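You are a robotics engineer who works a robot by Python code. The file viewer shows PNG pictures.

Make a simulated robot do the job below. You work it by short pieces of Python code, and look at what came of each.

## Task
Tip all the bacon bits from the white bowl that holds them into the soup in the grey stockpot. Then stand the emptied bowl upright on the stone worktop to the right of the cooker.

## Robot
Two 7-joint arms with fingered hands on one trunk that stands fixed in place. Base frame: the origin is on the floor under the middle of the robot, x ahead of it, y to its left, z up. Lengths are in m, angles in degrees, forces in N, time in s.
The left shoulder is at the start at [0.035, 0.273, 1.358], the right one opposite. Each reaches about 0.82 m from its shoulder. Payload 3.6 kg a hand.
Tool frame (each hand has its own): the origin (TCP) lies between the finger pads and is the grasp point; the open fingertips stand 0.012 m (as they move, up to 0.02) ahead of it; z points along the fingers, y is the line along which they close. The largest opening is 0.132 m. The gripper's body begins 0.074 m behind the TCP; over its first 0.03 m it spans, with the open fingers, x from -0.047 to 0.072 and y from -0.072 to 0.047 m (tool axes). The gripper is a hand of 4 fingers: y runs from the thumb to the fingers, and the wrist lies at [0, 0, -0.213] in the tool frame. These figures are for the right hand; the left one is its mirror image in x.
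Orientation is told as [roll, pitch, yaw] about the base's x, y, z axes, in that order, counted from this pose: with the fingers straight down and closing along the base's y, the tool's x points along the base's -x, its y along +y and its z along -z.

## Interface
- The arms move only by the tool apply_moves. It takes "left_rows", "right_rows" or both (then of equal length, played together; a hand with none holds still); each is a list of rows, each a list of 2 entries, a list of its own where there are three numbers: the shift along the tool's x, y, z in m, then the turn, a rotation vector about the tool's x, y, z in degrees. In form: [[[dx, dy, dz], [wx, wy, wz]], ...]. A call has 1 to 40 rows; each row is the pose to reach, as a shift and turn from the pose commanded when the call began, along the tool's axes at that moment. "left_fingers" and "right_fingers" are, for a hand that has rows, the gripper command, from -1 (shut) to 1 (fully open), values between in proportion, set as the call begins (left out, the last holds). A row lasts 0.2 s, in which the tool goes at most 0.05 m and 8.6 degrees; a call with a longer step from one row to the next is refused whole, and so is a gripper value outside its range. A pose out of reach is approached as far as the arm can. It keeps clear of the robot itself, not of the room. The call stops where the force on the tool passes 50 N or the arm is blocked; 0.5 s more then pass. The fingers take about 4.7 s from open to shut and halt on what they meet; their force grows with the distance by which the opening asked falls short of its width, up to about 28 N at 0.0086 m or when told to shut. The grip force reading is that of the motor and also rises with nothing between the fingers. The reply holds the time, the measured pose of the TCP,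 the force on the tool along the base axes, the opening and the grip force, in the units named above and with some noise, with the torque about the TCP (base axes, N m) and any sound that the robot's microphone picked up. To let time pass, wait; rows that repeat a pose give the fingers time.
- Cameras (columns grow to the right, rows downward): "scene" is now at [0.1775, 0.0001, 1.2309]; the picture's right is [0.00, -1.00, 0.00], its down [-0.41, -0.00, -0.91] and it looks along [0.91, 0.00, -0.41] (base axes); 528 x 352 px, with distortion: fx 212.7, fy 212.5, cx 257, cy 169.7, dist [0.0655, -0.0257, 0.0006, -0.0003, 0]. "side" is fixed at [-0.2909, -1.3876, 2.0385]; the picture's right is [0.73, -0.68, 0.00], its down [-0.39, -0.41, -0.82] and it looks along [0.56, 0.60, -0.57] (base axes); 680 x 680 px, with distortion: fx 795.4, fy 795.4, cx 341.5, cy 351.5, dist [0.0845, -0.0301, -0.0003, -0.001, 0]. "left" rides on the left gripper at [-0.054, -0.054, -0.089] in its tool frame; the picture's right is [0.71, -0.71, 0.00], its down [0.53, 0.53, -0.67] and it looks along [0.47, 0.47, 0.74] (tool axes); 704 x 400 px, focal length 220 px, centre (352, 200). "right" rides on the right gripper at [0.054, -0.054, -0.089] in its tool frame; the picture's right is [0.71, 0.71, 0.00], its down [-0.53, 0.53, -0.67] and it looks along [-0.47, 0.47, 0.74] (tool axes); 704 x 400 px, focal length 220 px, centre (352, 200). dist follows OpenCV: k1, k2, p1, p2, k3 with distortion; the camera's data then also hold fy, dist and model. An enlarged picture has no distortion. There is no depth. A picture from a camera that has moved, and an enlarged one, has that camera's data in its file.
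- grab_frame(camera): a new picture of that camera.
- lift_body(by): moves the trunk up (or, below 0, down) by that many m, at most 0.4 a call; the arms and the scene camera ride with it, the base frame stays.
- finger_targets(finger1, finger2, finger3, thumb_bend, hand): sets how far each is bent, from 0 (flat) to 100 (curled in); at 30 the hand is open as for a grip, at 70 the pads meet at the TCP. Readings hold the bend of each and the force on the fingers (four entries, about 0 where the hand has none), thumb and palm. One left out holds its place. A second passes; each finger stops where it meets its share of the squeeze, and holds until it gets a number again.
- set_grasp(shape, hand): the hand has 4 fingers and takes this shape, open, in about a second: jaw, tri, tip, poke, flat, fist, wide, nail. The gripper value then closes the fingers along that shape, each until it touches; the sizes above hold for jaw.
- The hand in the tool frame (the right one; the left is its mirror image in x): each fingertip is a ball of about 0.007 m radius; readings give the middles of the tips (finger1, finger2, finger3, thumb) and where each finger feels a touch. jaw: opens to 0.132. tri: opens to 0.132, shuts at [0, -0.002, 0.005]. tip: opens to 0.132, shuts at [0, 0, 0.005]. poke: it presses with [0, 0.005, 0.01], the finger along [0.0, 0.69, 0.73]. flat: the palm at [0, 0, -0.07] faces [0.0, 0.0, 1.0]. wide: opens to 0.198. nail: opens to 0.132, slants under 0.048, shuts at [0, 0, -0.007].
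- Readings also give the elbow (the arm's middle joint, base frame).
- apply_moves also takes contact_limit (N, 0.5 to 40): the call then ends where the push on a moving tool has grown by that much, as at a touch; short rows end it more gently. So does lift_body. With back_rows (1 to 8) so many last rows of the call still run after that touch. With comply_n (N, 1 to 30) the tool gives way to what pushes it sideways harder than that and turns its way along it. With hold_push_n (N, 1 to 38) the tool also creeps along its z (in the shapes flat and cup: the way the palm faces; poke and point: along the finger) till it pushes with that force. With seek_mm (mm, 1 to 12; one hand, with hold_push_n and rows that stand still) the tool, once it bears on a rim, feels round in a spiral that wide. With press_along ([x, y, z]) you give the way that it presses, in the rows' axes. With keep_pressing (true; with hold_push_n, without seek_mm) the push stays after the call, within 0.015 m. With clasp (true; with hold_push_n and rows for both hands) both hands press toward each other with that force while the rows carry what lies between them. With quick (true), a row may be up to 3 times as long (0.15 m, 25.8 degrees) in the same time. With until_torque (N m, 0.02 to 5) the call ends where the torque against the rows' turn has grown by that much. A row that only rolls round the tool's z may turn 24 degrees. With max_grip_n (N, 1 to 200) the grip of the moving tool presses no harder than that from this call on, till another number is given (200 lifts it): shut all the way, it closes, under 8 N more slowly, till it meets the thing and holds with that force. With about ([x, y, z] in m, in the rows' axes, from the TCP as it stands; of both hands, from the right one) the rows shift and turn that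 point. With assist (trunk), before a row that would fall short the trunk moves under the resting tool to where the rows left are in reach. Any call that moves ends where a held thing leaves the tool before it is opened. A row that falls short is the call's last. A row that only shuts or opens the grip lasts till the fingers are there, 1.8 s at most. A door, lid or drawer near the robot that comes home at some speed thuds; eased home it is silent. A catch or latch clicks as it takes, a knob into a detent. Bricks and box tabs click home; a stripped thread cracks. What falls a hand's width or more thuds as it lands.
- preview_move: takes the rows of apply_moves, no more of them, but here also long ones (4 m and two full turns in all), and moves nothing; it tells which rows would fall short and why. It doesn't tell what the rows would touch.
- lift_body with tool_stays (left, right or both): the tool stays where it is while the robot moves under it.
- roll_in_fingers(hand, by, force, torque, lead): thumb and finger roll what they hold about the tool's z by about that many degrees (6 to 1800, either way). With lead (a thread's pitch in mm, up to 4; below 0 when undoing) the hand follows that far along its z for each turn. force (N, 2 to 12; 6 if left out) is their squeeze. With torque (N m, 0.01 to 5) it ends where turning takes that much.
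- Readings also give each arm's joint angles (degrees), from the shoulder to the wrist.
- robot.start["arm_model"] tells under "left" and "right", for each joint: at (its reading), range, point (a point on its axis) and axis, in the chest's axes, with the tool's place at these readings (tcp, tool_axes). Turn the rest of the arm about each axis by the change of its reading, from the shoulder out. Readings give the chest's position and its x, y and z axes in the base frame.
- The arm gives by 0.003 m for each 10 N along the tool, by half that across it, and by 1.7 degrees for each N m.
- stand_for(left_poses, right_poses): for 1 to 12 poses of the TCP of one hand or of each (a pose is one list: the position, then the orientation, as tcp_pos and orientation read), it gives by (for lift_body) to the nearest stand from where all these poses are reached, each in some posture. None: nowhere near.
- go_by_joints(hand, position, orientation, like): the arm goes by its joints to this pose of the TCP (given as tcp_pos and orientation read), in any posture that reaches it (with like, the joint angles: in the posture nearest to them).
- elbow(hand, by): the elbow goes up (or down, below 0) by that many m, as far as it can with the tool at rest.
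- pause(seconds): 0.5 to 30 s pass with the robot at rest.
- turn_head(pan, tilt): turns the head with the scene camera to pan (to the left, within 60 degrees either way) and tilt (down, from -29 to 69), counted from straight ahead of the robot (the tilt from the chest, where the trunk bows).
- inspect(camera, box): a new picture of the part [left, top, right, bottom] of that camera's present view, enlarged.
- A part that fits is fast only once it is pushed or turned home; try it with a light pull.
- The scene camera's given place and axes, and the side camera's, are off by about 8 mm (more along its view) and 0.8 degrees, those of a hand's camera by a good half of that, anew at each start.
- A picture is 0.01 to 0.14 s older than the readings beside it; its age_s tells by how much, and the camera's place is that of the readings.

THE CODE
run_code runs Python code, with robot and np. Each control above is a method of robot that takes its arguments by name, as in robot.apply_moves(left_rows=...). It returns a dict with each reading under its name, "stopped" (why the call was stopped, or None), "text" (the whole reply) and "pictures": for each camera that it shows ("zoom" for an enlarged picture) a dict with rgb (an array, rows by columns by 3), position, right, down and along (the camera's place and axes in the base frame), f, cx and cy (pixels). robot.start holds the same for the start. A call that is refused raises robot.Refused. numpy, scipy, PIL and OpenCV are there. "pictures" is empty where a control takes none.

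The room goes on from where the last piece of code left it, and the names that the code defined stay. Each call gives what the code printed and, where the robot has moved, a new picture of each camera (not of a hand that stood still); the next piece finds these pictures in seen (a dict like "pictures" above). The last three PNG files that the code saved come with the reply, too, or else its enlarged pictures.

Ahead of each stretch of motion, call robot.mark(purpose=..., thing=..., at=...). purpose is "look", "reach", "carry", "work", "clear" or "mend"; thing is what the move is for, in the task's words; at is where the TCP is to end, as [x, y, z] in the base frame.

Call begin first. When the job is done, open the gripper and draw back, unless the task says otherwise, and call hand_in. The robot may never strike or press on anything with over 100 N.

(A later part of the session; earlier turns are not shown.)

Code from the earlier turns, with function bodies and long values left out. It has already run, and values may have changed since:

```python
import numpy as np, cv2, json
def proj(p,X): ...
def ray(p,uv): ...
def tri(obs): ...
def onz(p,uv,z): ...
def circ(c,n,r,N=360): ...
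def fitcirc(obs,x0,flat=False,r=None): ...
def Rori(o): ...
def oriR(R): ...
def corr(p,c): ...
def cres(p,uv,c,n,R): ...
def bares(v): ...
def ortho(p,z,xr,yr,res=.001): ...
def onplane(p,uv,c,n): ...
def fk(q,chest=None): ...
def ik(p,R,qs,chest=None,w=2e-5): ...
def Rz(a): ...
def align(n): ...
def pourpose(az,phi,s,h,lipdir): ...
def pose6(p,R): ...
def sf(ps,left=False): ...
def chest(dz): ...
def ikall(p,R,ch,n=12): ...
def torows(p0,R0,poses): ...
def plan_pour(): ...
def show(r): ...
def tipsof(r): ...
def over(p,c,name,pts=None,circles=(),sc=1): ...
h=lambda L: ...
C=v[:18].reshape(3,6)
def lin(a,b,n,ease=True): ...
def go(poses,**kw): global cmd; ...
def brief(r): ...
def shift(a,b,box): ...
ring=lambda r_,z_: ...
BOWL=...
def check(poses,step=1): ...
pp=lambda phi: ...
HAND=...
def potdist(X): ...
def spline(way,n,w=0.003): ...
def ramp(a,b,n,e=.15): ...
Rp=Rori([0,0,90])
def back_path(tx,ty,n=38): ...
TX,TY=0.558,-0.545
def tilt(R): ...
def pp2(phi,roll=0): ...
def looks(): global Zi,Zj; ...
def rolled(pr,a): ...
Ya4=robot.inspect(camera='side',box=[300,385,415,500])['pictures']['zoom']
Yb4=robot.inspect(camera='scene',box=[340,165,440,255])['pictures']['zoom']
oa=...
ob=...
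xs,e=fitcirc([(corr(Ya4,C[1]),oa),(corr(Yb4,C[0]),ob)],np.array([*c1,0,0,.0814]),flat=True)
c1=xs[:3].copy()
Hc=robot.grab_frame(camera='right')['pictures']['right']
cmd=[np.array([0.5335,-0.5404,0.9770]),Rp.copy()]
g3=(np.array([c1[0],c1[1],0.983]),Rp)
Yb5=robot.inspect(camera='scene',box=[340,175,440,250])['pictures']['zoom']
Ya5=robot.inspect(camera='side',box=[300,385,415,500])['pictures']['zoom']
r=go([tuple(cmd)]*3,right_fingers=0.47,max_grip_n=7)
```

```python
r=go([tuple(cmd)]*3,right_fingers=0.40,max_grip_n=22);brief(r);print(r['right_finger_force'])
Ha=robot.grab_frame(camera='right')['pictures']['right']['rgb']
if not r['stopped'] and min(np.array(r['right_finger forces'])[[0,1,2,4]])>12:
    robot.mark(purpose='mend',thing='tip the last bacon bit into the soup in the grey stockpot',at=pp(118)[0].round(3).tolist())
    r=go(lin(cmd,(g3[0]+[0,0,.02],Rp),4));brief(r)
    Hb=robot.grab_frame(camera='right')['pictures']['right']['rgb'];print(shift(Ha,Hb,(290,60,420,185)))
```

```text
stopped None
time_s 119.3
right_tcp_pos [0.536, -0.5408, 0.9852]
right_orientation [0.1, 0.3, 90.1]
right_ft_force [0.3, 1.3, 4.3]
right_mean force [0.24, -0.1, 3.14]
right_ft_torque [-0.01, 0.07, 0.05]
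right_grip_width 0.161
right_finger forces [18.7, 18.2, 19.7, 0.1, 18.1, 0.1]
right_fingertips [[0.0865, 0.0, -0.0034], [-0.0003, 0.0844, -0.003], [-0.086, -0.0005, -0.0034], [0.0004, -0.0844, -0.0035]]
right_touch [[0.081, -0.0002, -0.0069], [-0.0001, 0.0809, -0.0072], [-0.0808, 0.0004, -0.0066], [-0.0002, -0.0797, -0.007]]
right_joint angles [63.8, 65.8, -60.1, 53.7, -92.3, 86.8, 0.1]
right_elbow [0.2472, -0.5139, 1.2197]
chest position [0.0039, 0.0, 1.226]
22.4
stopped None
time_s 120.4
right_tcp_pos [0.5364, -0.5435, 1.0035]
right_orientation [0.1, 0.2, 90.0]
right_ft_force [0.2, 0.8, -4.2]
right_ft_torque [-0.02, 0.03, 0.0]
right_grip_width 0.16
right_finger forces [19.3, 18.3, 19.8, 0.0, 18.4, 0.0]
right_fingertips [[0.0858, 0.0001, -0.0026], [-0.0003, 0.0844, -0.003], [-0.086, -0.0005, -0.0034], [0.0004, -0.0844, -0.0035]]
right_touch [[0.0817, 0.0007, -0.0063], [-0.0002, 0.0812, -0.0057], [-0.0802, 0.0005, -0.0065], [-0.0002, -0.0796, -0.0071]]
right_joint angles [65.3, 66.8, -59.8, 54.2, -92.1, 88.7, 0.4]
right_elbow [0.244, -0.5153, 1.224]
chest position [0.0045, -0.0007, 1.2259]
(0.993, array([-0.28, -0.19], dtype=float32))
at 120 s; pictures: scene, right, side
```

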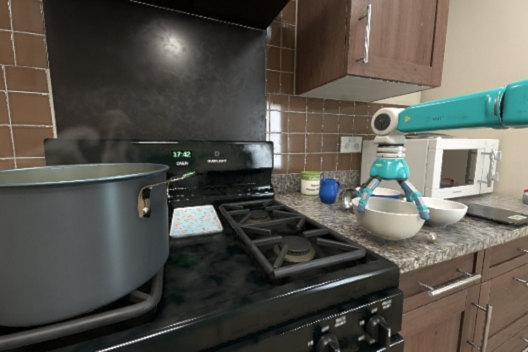

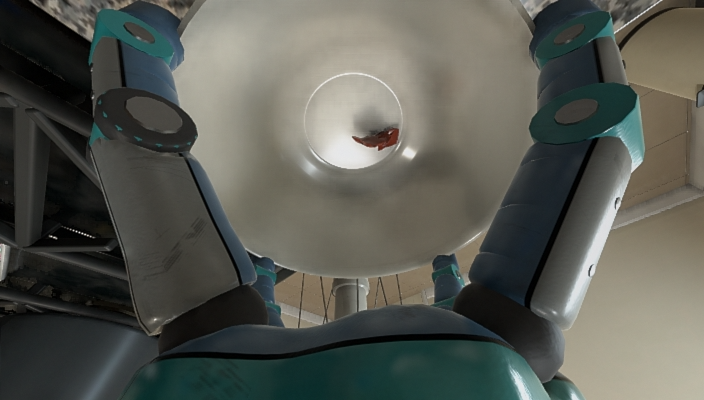

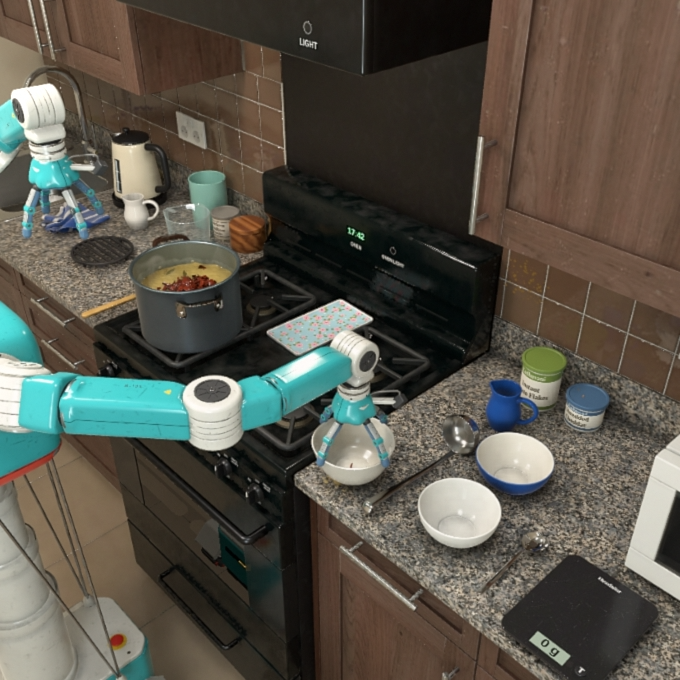

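```python
again=spline([tuple(cmd),(np.array([0.535,-0.47,1.08]),align(np.array([-.06,0,.9982]))@Rp),(np.array([0.54,-0.24,1.205]),align(np.array([-.2,-.03,.9793]))@Rp),(np.array([0.555,-0.05,1.238]),pourpose(-138,18,0,0,(1,1))[1]),pp(32),pp(55)],34,w=.004)
tip3=[pp(a) for a in ramp(55,116,20)]
pv=robot.preview_move(right_rows=torows(*cmd,again[1::2]+tip3[1::2]))['text'];print(pv)
clr=min(min(potdist(p+BOWL@R.T),potdist(p+HAND@R.T)) for p,R in again);print(clr,min(potdist(p+HAND@R.T) for p,R in tip3))
r=robot.pause(seconds=1.0);print(r['right_finger forces'],r['right_grip_width'],r['right_touch'])
cc,d=shift(Hb,robot.grab_frame(camera='right')['pictures']['right']['rgb'],(290,60,420,185));print(cc,d)
if np.linalg.norm(d)<.12 and pv.startswith('every') and clr>.025:
    r=go(again);brief(r)
    if not r['stopped'] and min(np.array(r['right_finger forces'])[[0,1,2,4]])>10:
        r=go(tip3);brief(r)
```

```text
every row is in reach
right fingertips at the last pose, as now bent (base frame): [[0.661, 0.094, 1.218], [0.545, 0.127, 1.218], [0.531, 0.076, 1.326], [0.646, 0.044, 1.326]]
0.03854894446835999 0.009749431738982371
[19.3, 18.3, 19.8, 0.0, 18.4, 0.0] 0.16 [[0.0817, 0.0008, -0.0055], [-0.0003, 0.0813, -0.0063], [-0.0795, -0.0005, -0.0068], [-0.0004, -0.08, -0.0068]]
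1.0 [ 0.01 -0.04]
stopped None
time_s 128.7
right_tcp_pos [0.6206, 0.1282, 1.2108]
right_orientation [-45.2, -35.6, 116.6]
right_ft_force [-0.6, -0.6, -3.5]
right_ft_torque [-0.04, 0.03, -0.02]
right_grip_width 0.1581
right_finger forces [21.4, 17.7, 20.5, 0.0, 16.2, 0.0]
right_fingertips [[0.0858, 0.0001, -0.0026], [-0.0003, 0.0844, -0.003], [-0.086, -0.0005, -0.0034], [0.0004, -0.0844, -0.0035]]
right_touch [[0.0816, 0.0002, -0.0064], [-0.0001, 0.0814, -0.0074], [-0.0805, 0.0, -0.007], [-0.0005, -0.0805, -0.0055]]
right_joint angles [91.8, 15.5, -53.6, 57.6, -101.7, 51.5, 47.1]
right_elbow [0.3551, -0.2369, 1.2575]
chest position [0.0047, -0.0002, 1.2259]
stopped None
time_s 133.3
right_tcp_pos [0.5971, 0.0876, 1.2737]
right_orientation [-124.4, -39.5, -172.0]
right_ft_force [0.2, 1.2, -2.8]
right_ft_torque [-0.09, 0.01, -0.01]
right_grip_width 0.1602
right_finger forces [22.2, 17.4, 21.0, 0.0, 15.7, 0.0]
right_fingertips [[0.0858, 0.0001, -0.0026], [-0.0003, 0.0844, -0.003], [-0.086, -0.0005, -0.0034], [0.0004, -0.0844, -0.0035]]
right_touch [[0.0818, 0.0004, -0.0058], [-0.0001, 0.0814, -0.0069], [-0.0805, -0.0001, -0.007], [0.0001, -0.0806, -0.0064]]
right_joint angles [58.8, 0.3, -12.0, 64.0, -60.4, 39.2, -35.0]
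right_elbow [0.3054, -0.2293, 1.0813]
chest position [0.0046, -0.0003, 1.2259]
at 133 s; pictures: scene, right, side
```

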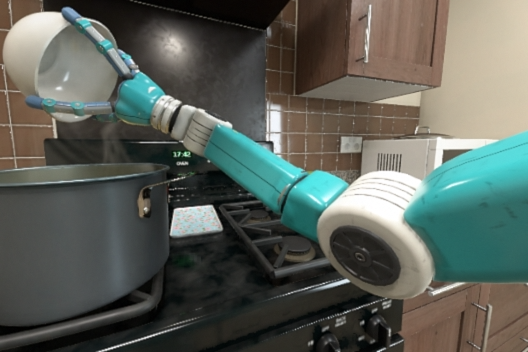

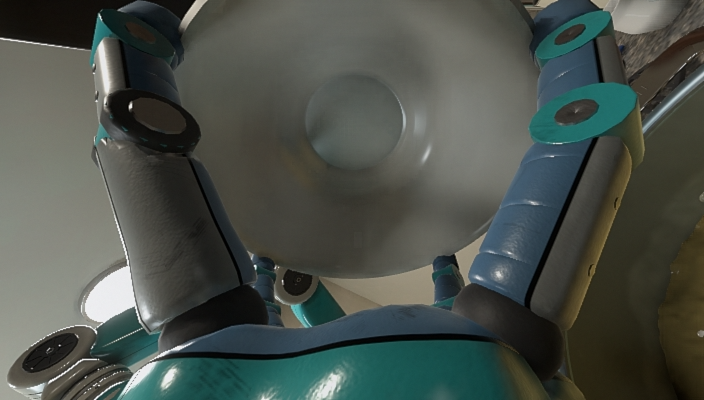

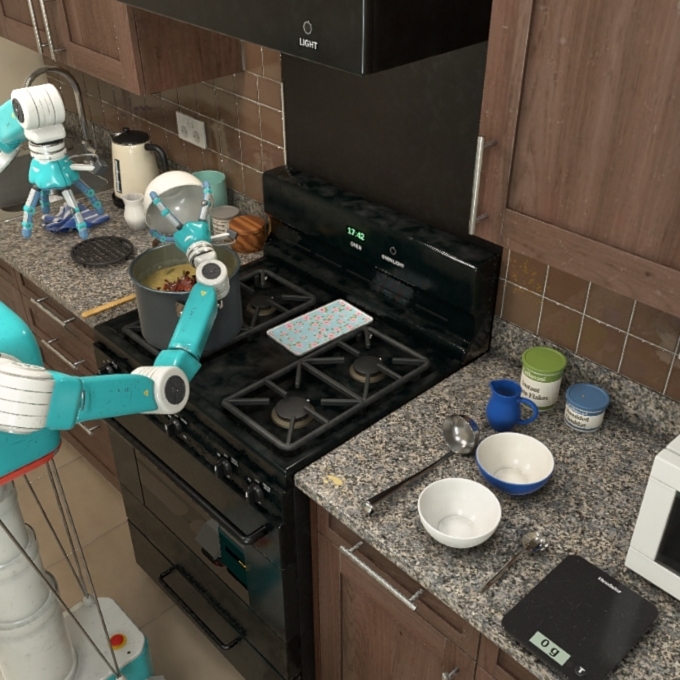

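```python
robot.inspect(camera='scene',box=[10,40,150,150])
robot.mark(purpose='carry',thing='emptied white bowl to the stone worktop right of the cooker',at=[TX,TY,0.986])
seg=spline([tuple(cmd),pourpose(-113,88,0.015,0.07,(1,1)),pourpose(-119,68,0.05,0.07,(1,1))],11,w=.005)
print(min(potdist(p+HAND@R.T) for p,R in seg))
r=go(seg);brief(r)
robot.inspect(camera='scene',box=[0,20,170,150]);robot.inspect(camera='side',box=[120,170,255,305]);
```

```text
0.01319314901698767
stopped None
time_s 140.3
right_tcp_pos [0.5935, 0.0877, 1.2565]
right_orientation [-59.9, -40.9, 130.2]
right_ft_force [0.1, 0.1, -3.7]
right_ft_torque [-0.09, 0.06, -0.02]
right_grip_width 0.1609
right_finger forces [22.9, 15.9, 21.5, 0.1, 13.9, 0.1]
right_fingertips [[0.0858, 0.0001, -0.0026], [-0.0003, 0.0844, -0.003], [-0.086, -0.0005, -0.0034], [0.0004, -0.0844, -0.0035]]
right_touch [[0.0818, -0.0006, -0.0057], [-0.0003, 0.0807, -0.0054], [-0.0801, 0.0001, -0.0071], [0.0005, -0.0803, -0.0076]]
right_joint angles [85.7, 28.9, -52.2, 78.0, -100.4, 41.7, 49.9]
right_elbow [0.3521, -0.32, 1.2508]
chest position [0.0047, -0.0002, 1.2255]
at 140 s; pictures: scene, right, side, 250_zoom.png, 252_zoom.png, 253_zoom.png
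```

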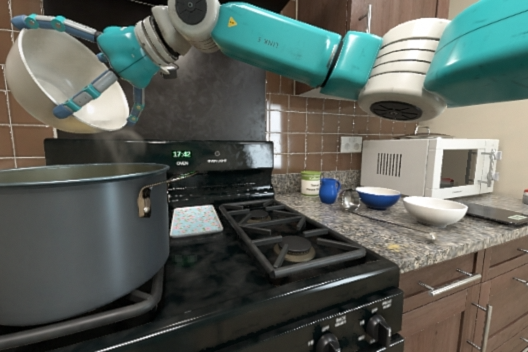

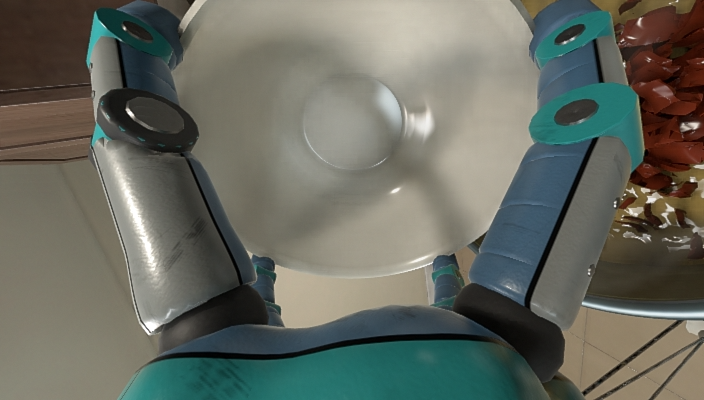

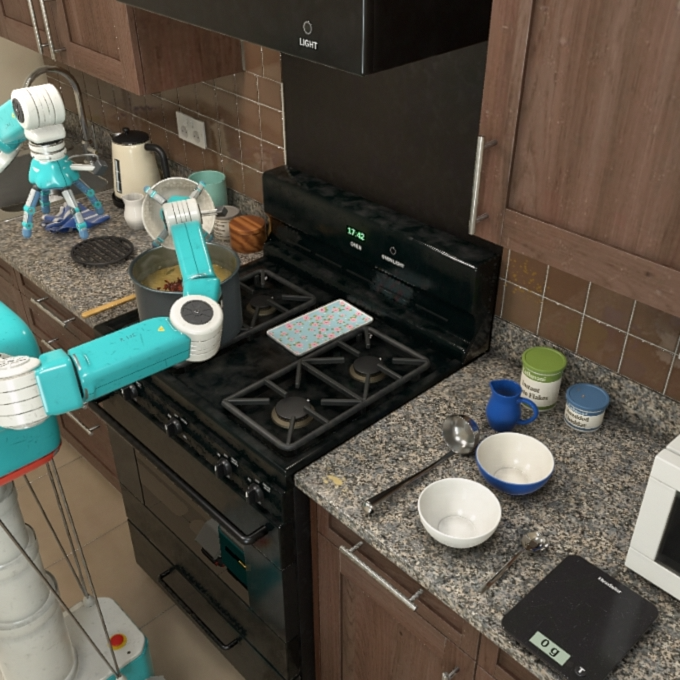

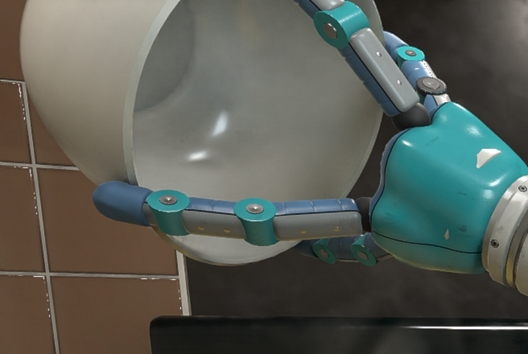

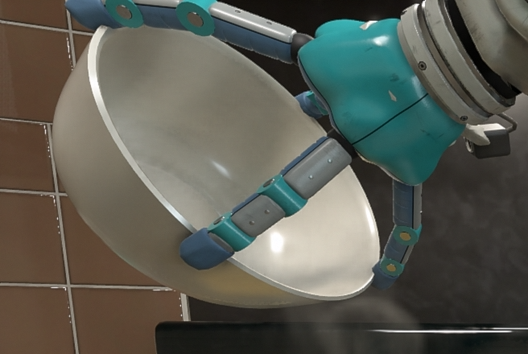

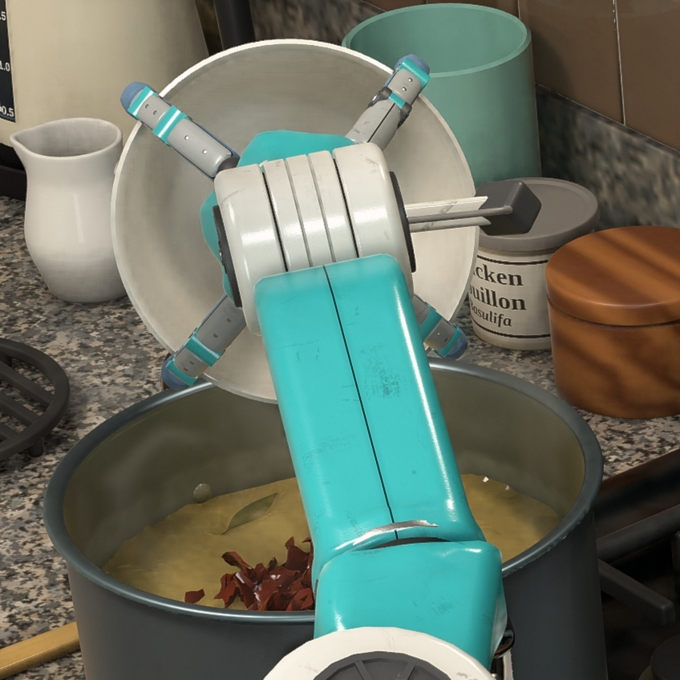

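```python
bp=spline([tuple(cmd),(np.array([0.565,-0.06,1.25]),pourpose(-126,44,0,0,(1,1))[1]),(np.array([0.545,-0.24,1.195]),align(np.array([-.33,-.17,.9286]))@Rp),(np.array([0.535,-0.46,1.08]),align(np.array([-.1,0,.995]))@Rp),(np.array([TX,TY,0.997]),Rp)],31,w=.005)
clr=min(min(potdist(p+BOWL@R.T),potdist(p+HAND@R.T)) for p,R in bp);print(clr)
pv=robot.preview_move(right_rows=torows(*cmd,bp[::2]+[(np.array([TX,TY,0.978]),Rp)]))['text'];print(pv)
if pv.startswith('every') and clr>.025:
    r=go(bp);brief(r)
    if not r['stopped']:
        r=go(lin(cmd,(np.array([TX,TY,0.977]),Rp),7,ease=False),contact_limit=3);brief(r)
```

```text
0.04496665239755429
every row is in reach
right fingertips at the last pose, as now bent (base frame): [[0.558, -0.632, 0.98], [0.473, -0.546, 0.98], [0.558, -0.461, 0.98], [0.642, -0.546, 0.98]]
stopped None
time_s 147.0
right_tcp_pos [0.5582, -0.5461, 0.9967]
right_orientation [-0.2, 0.1, 90.0]
right_ft_force [0.1, 0.4, -3.1]
right_ft_torque [0.01, -0.01, -0.05]
right_grip_width 0.1607
right_finger forces [23.5, 15.2, 22.9, 0.0, 14.1, 0.0]
right_fingertips [[0.0858, 0.0001, -0.0026], [-0.0003, 0.0844, -0.003], [-0.086, -0.0005, -0.0034], [0.0, -0.0849, -0.0035]]
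right_touch [[0.0821, -0.0004, -0.0061], [-0.0001, 0.081, -0.0053], [-0.08, -0.0008, -0.007], [0.0002, -0.0797, -0.0072]]
right_joint angles [70.3, 61.6, -66.8, 42.4, -89.0, 86.4, -5.3]
right_elbow [0.2738, -0.4928, 1.2267]
chest position [0.0045, -0.0007, 1.2255]
stopped stopped in row 6 (right hand): the force on the tool changed by as much as was asked; the commanded pose now lies on the row's line, as far along as the tool got
time_s 148.6
right_tcp_pos [0.5587, -0.5452, 0.9853]
right_orientation [-0.1, 0.2, 90.0]
right_ft_force [-0.5, -0.8, -2.5]
right_ft_torque [0.01, 0.03, 0.0]
right_grip_width 0.1608
right_finger forces [23.5, 15.0, 22.9, 0.1, 14.0, 0.0]
right_fingertips [[0.0858, 0.0001, -0.0026], [-0.0003, 0.0844, -0.003], [-0.086, -0.0005, -0.0034], [0.0, -0.0849, -0.0035]]
right_touch [[0.081, 0.0004, -0.006], [0.0002, 0.0802, -0.0059], [-0.08, -0.0001, -0.0059], [-0.0001, -0.0802, -0.0075]]
right_joint angles [69.5, 60.8, -66.9, 41.6, -89.1, 85.4, -5.6]
right_elbow [0.2761, -0.4872, 1.2203]
chest position [0.0045, -0.0005, 1.2255]
at 149 s; pictures: scene, right, side
```

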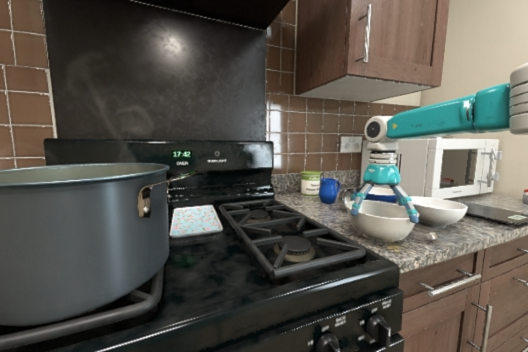

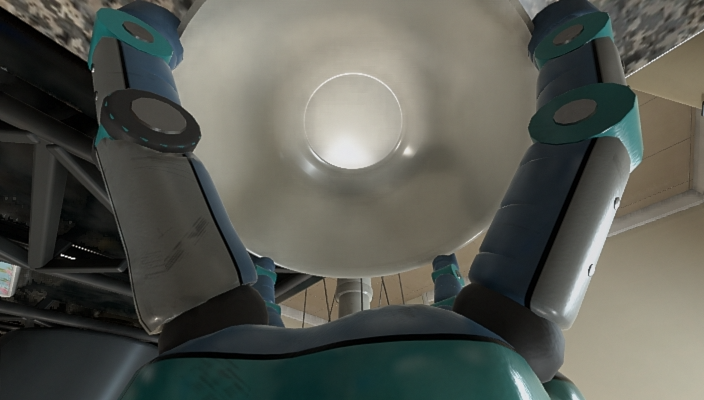

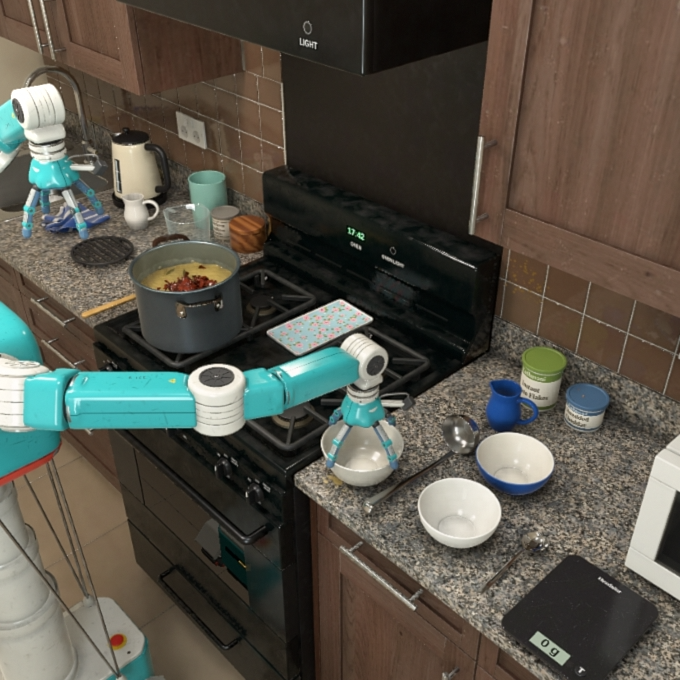

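```python
end=(np.array([0.46,-0.50,1.16]),align(np.array([-.26,0,.9656]))@Rp)
away=spline([tuple(cmd),(cmd[0]+[-.004,.002,.05],Rp),end],11)
pv=robot.preview_move(right_rows=torows(*cmd,away))['text'];print(pv)
robot.mark(purpose='clear',thing='emptied white bowl on the stone worktop',at=end[0].tolist())
r=go([tuple(cmd)],right_fingers=1);brief(r)
if pv.startswith('every') and max(r['right_finger forces'])<.5 and r['right_grip_width']>.175:
    r=go(away);brief(r)
robot.inspect(camera='side',box=[280,360,580,600]);robot.inspect(camera='side',box=[80,210,330,460]);robot.inspect(camera='scene',box=[130,150,460,352]);
```

```text
every row is in reach
right fingertips at the last pose, as now bent (base frame): [[0.459, -0.587, 1.163], [0.377, -0.501, 1.142], [0.459, -0.416, 1.164], [0.541, -0.501, 1.186]]
stopped None
time_s 150.0
right_tcp_pos [0.5589, -0.547, 0.9865]
right_orientation [-0.2, 0.1, 90.0]
right_ft_force [0.1, -0.5, 0.0]
right_mean force [-0.02, 0.24, -1.0]
right_ft_torque [0.04, 0.02, 0.01]
right_grip_width 0.1971
right_finger forces [0.1, 0.0, 0.0, 0.0, 0.0, 0.1]
right_fingertips [[0.1027, 0.0001, -0.0162], [0.0001, 0.1025, -0.0152], [-0.1024, -0.0006, -0.0163], [0.0003, -0.1042, -0.0179]]
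right_joint angles [69.5, 60.8, -66.8, 41.6, -89.0, 85.3, -5.7]
right_elbow [0.2761, -0.4872, 1.2203]
chest position [0.0043, -0.0004, 1.2255]
stopped None
time_s 152.9
right_tcp_pos [0.4599, -0.501, 1.1628]
right_orientation [-14.9, -0.2, 89.9]
right_ft_force [-0.5, 0.1, -0.1]
right_ft_torque [-0.01, 0.04, 0.03]
right_grip_width 0.1971
right_finger forces [0.0, 0.1, 0.1, 0.0, 0.0, 0.0]
right_fingertips [[0.102, 0.0003, -0.0167], [0.0001, 0.1025, -0.0152], [-0.102, -0.0006, -0.0151], [0.0003, -0.1042, -0.0179]]
right_joint angles [71.2, 95.9, -56.5, 96.1, -80.4, 85.2, 19.6]
right_elbow [0.1281, -0.571, 1.3152]
chest position [0.0042, -0.0003, 1.2255]
at 153 s; pictures: scene, right, side, 262_zoom.png, 263_zoom.png, 264_zoom.png
```

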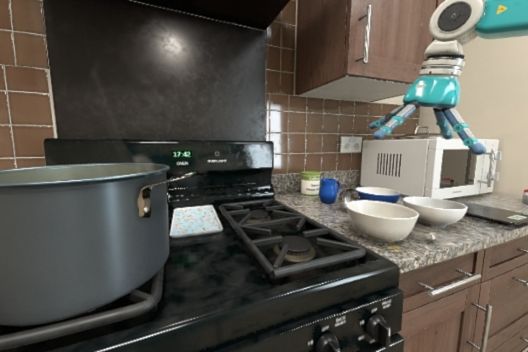

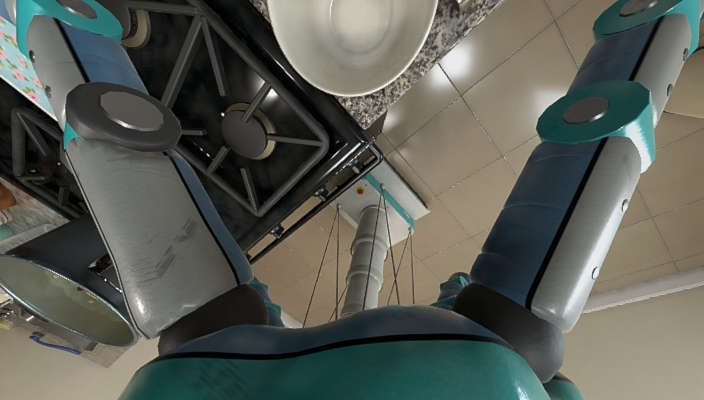

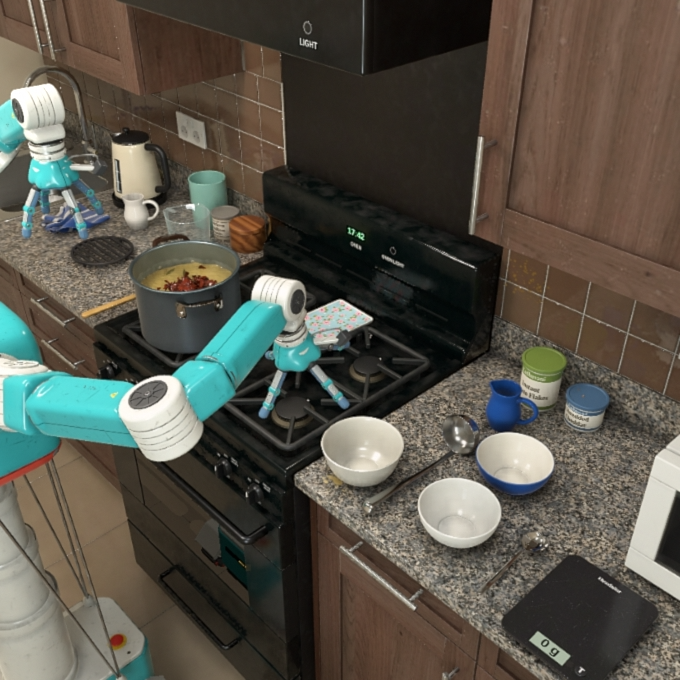

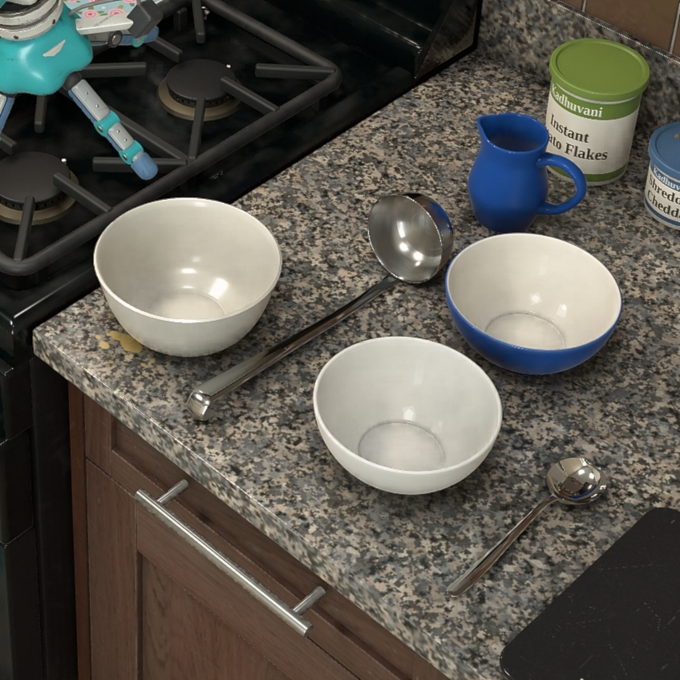

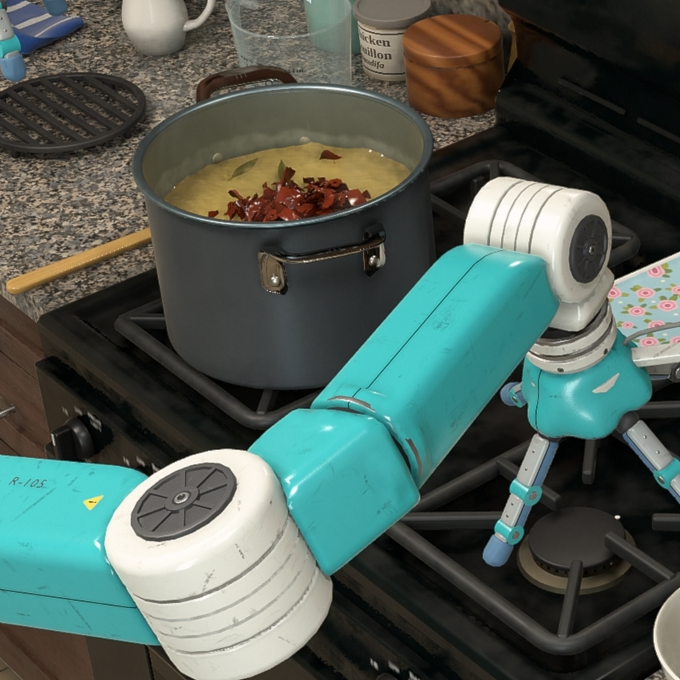

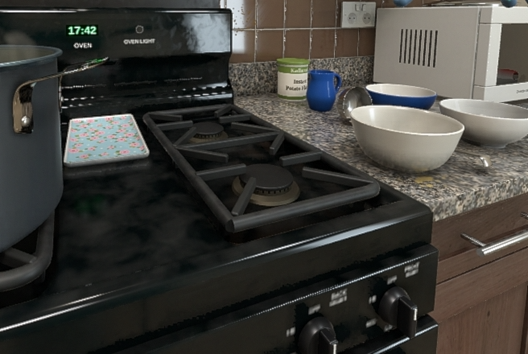

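Request:
hand_in()

```text
Handed in.
```

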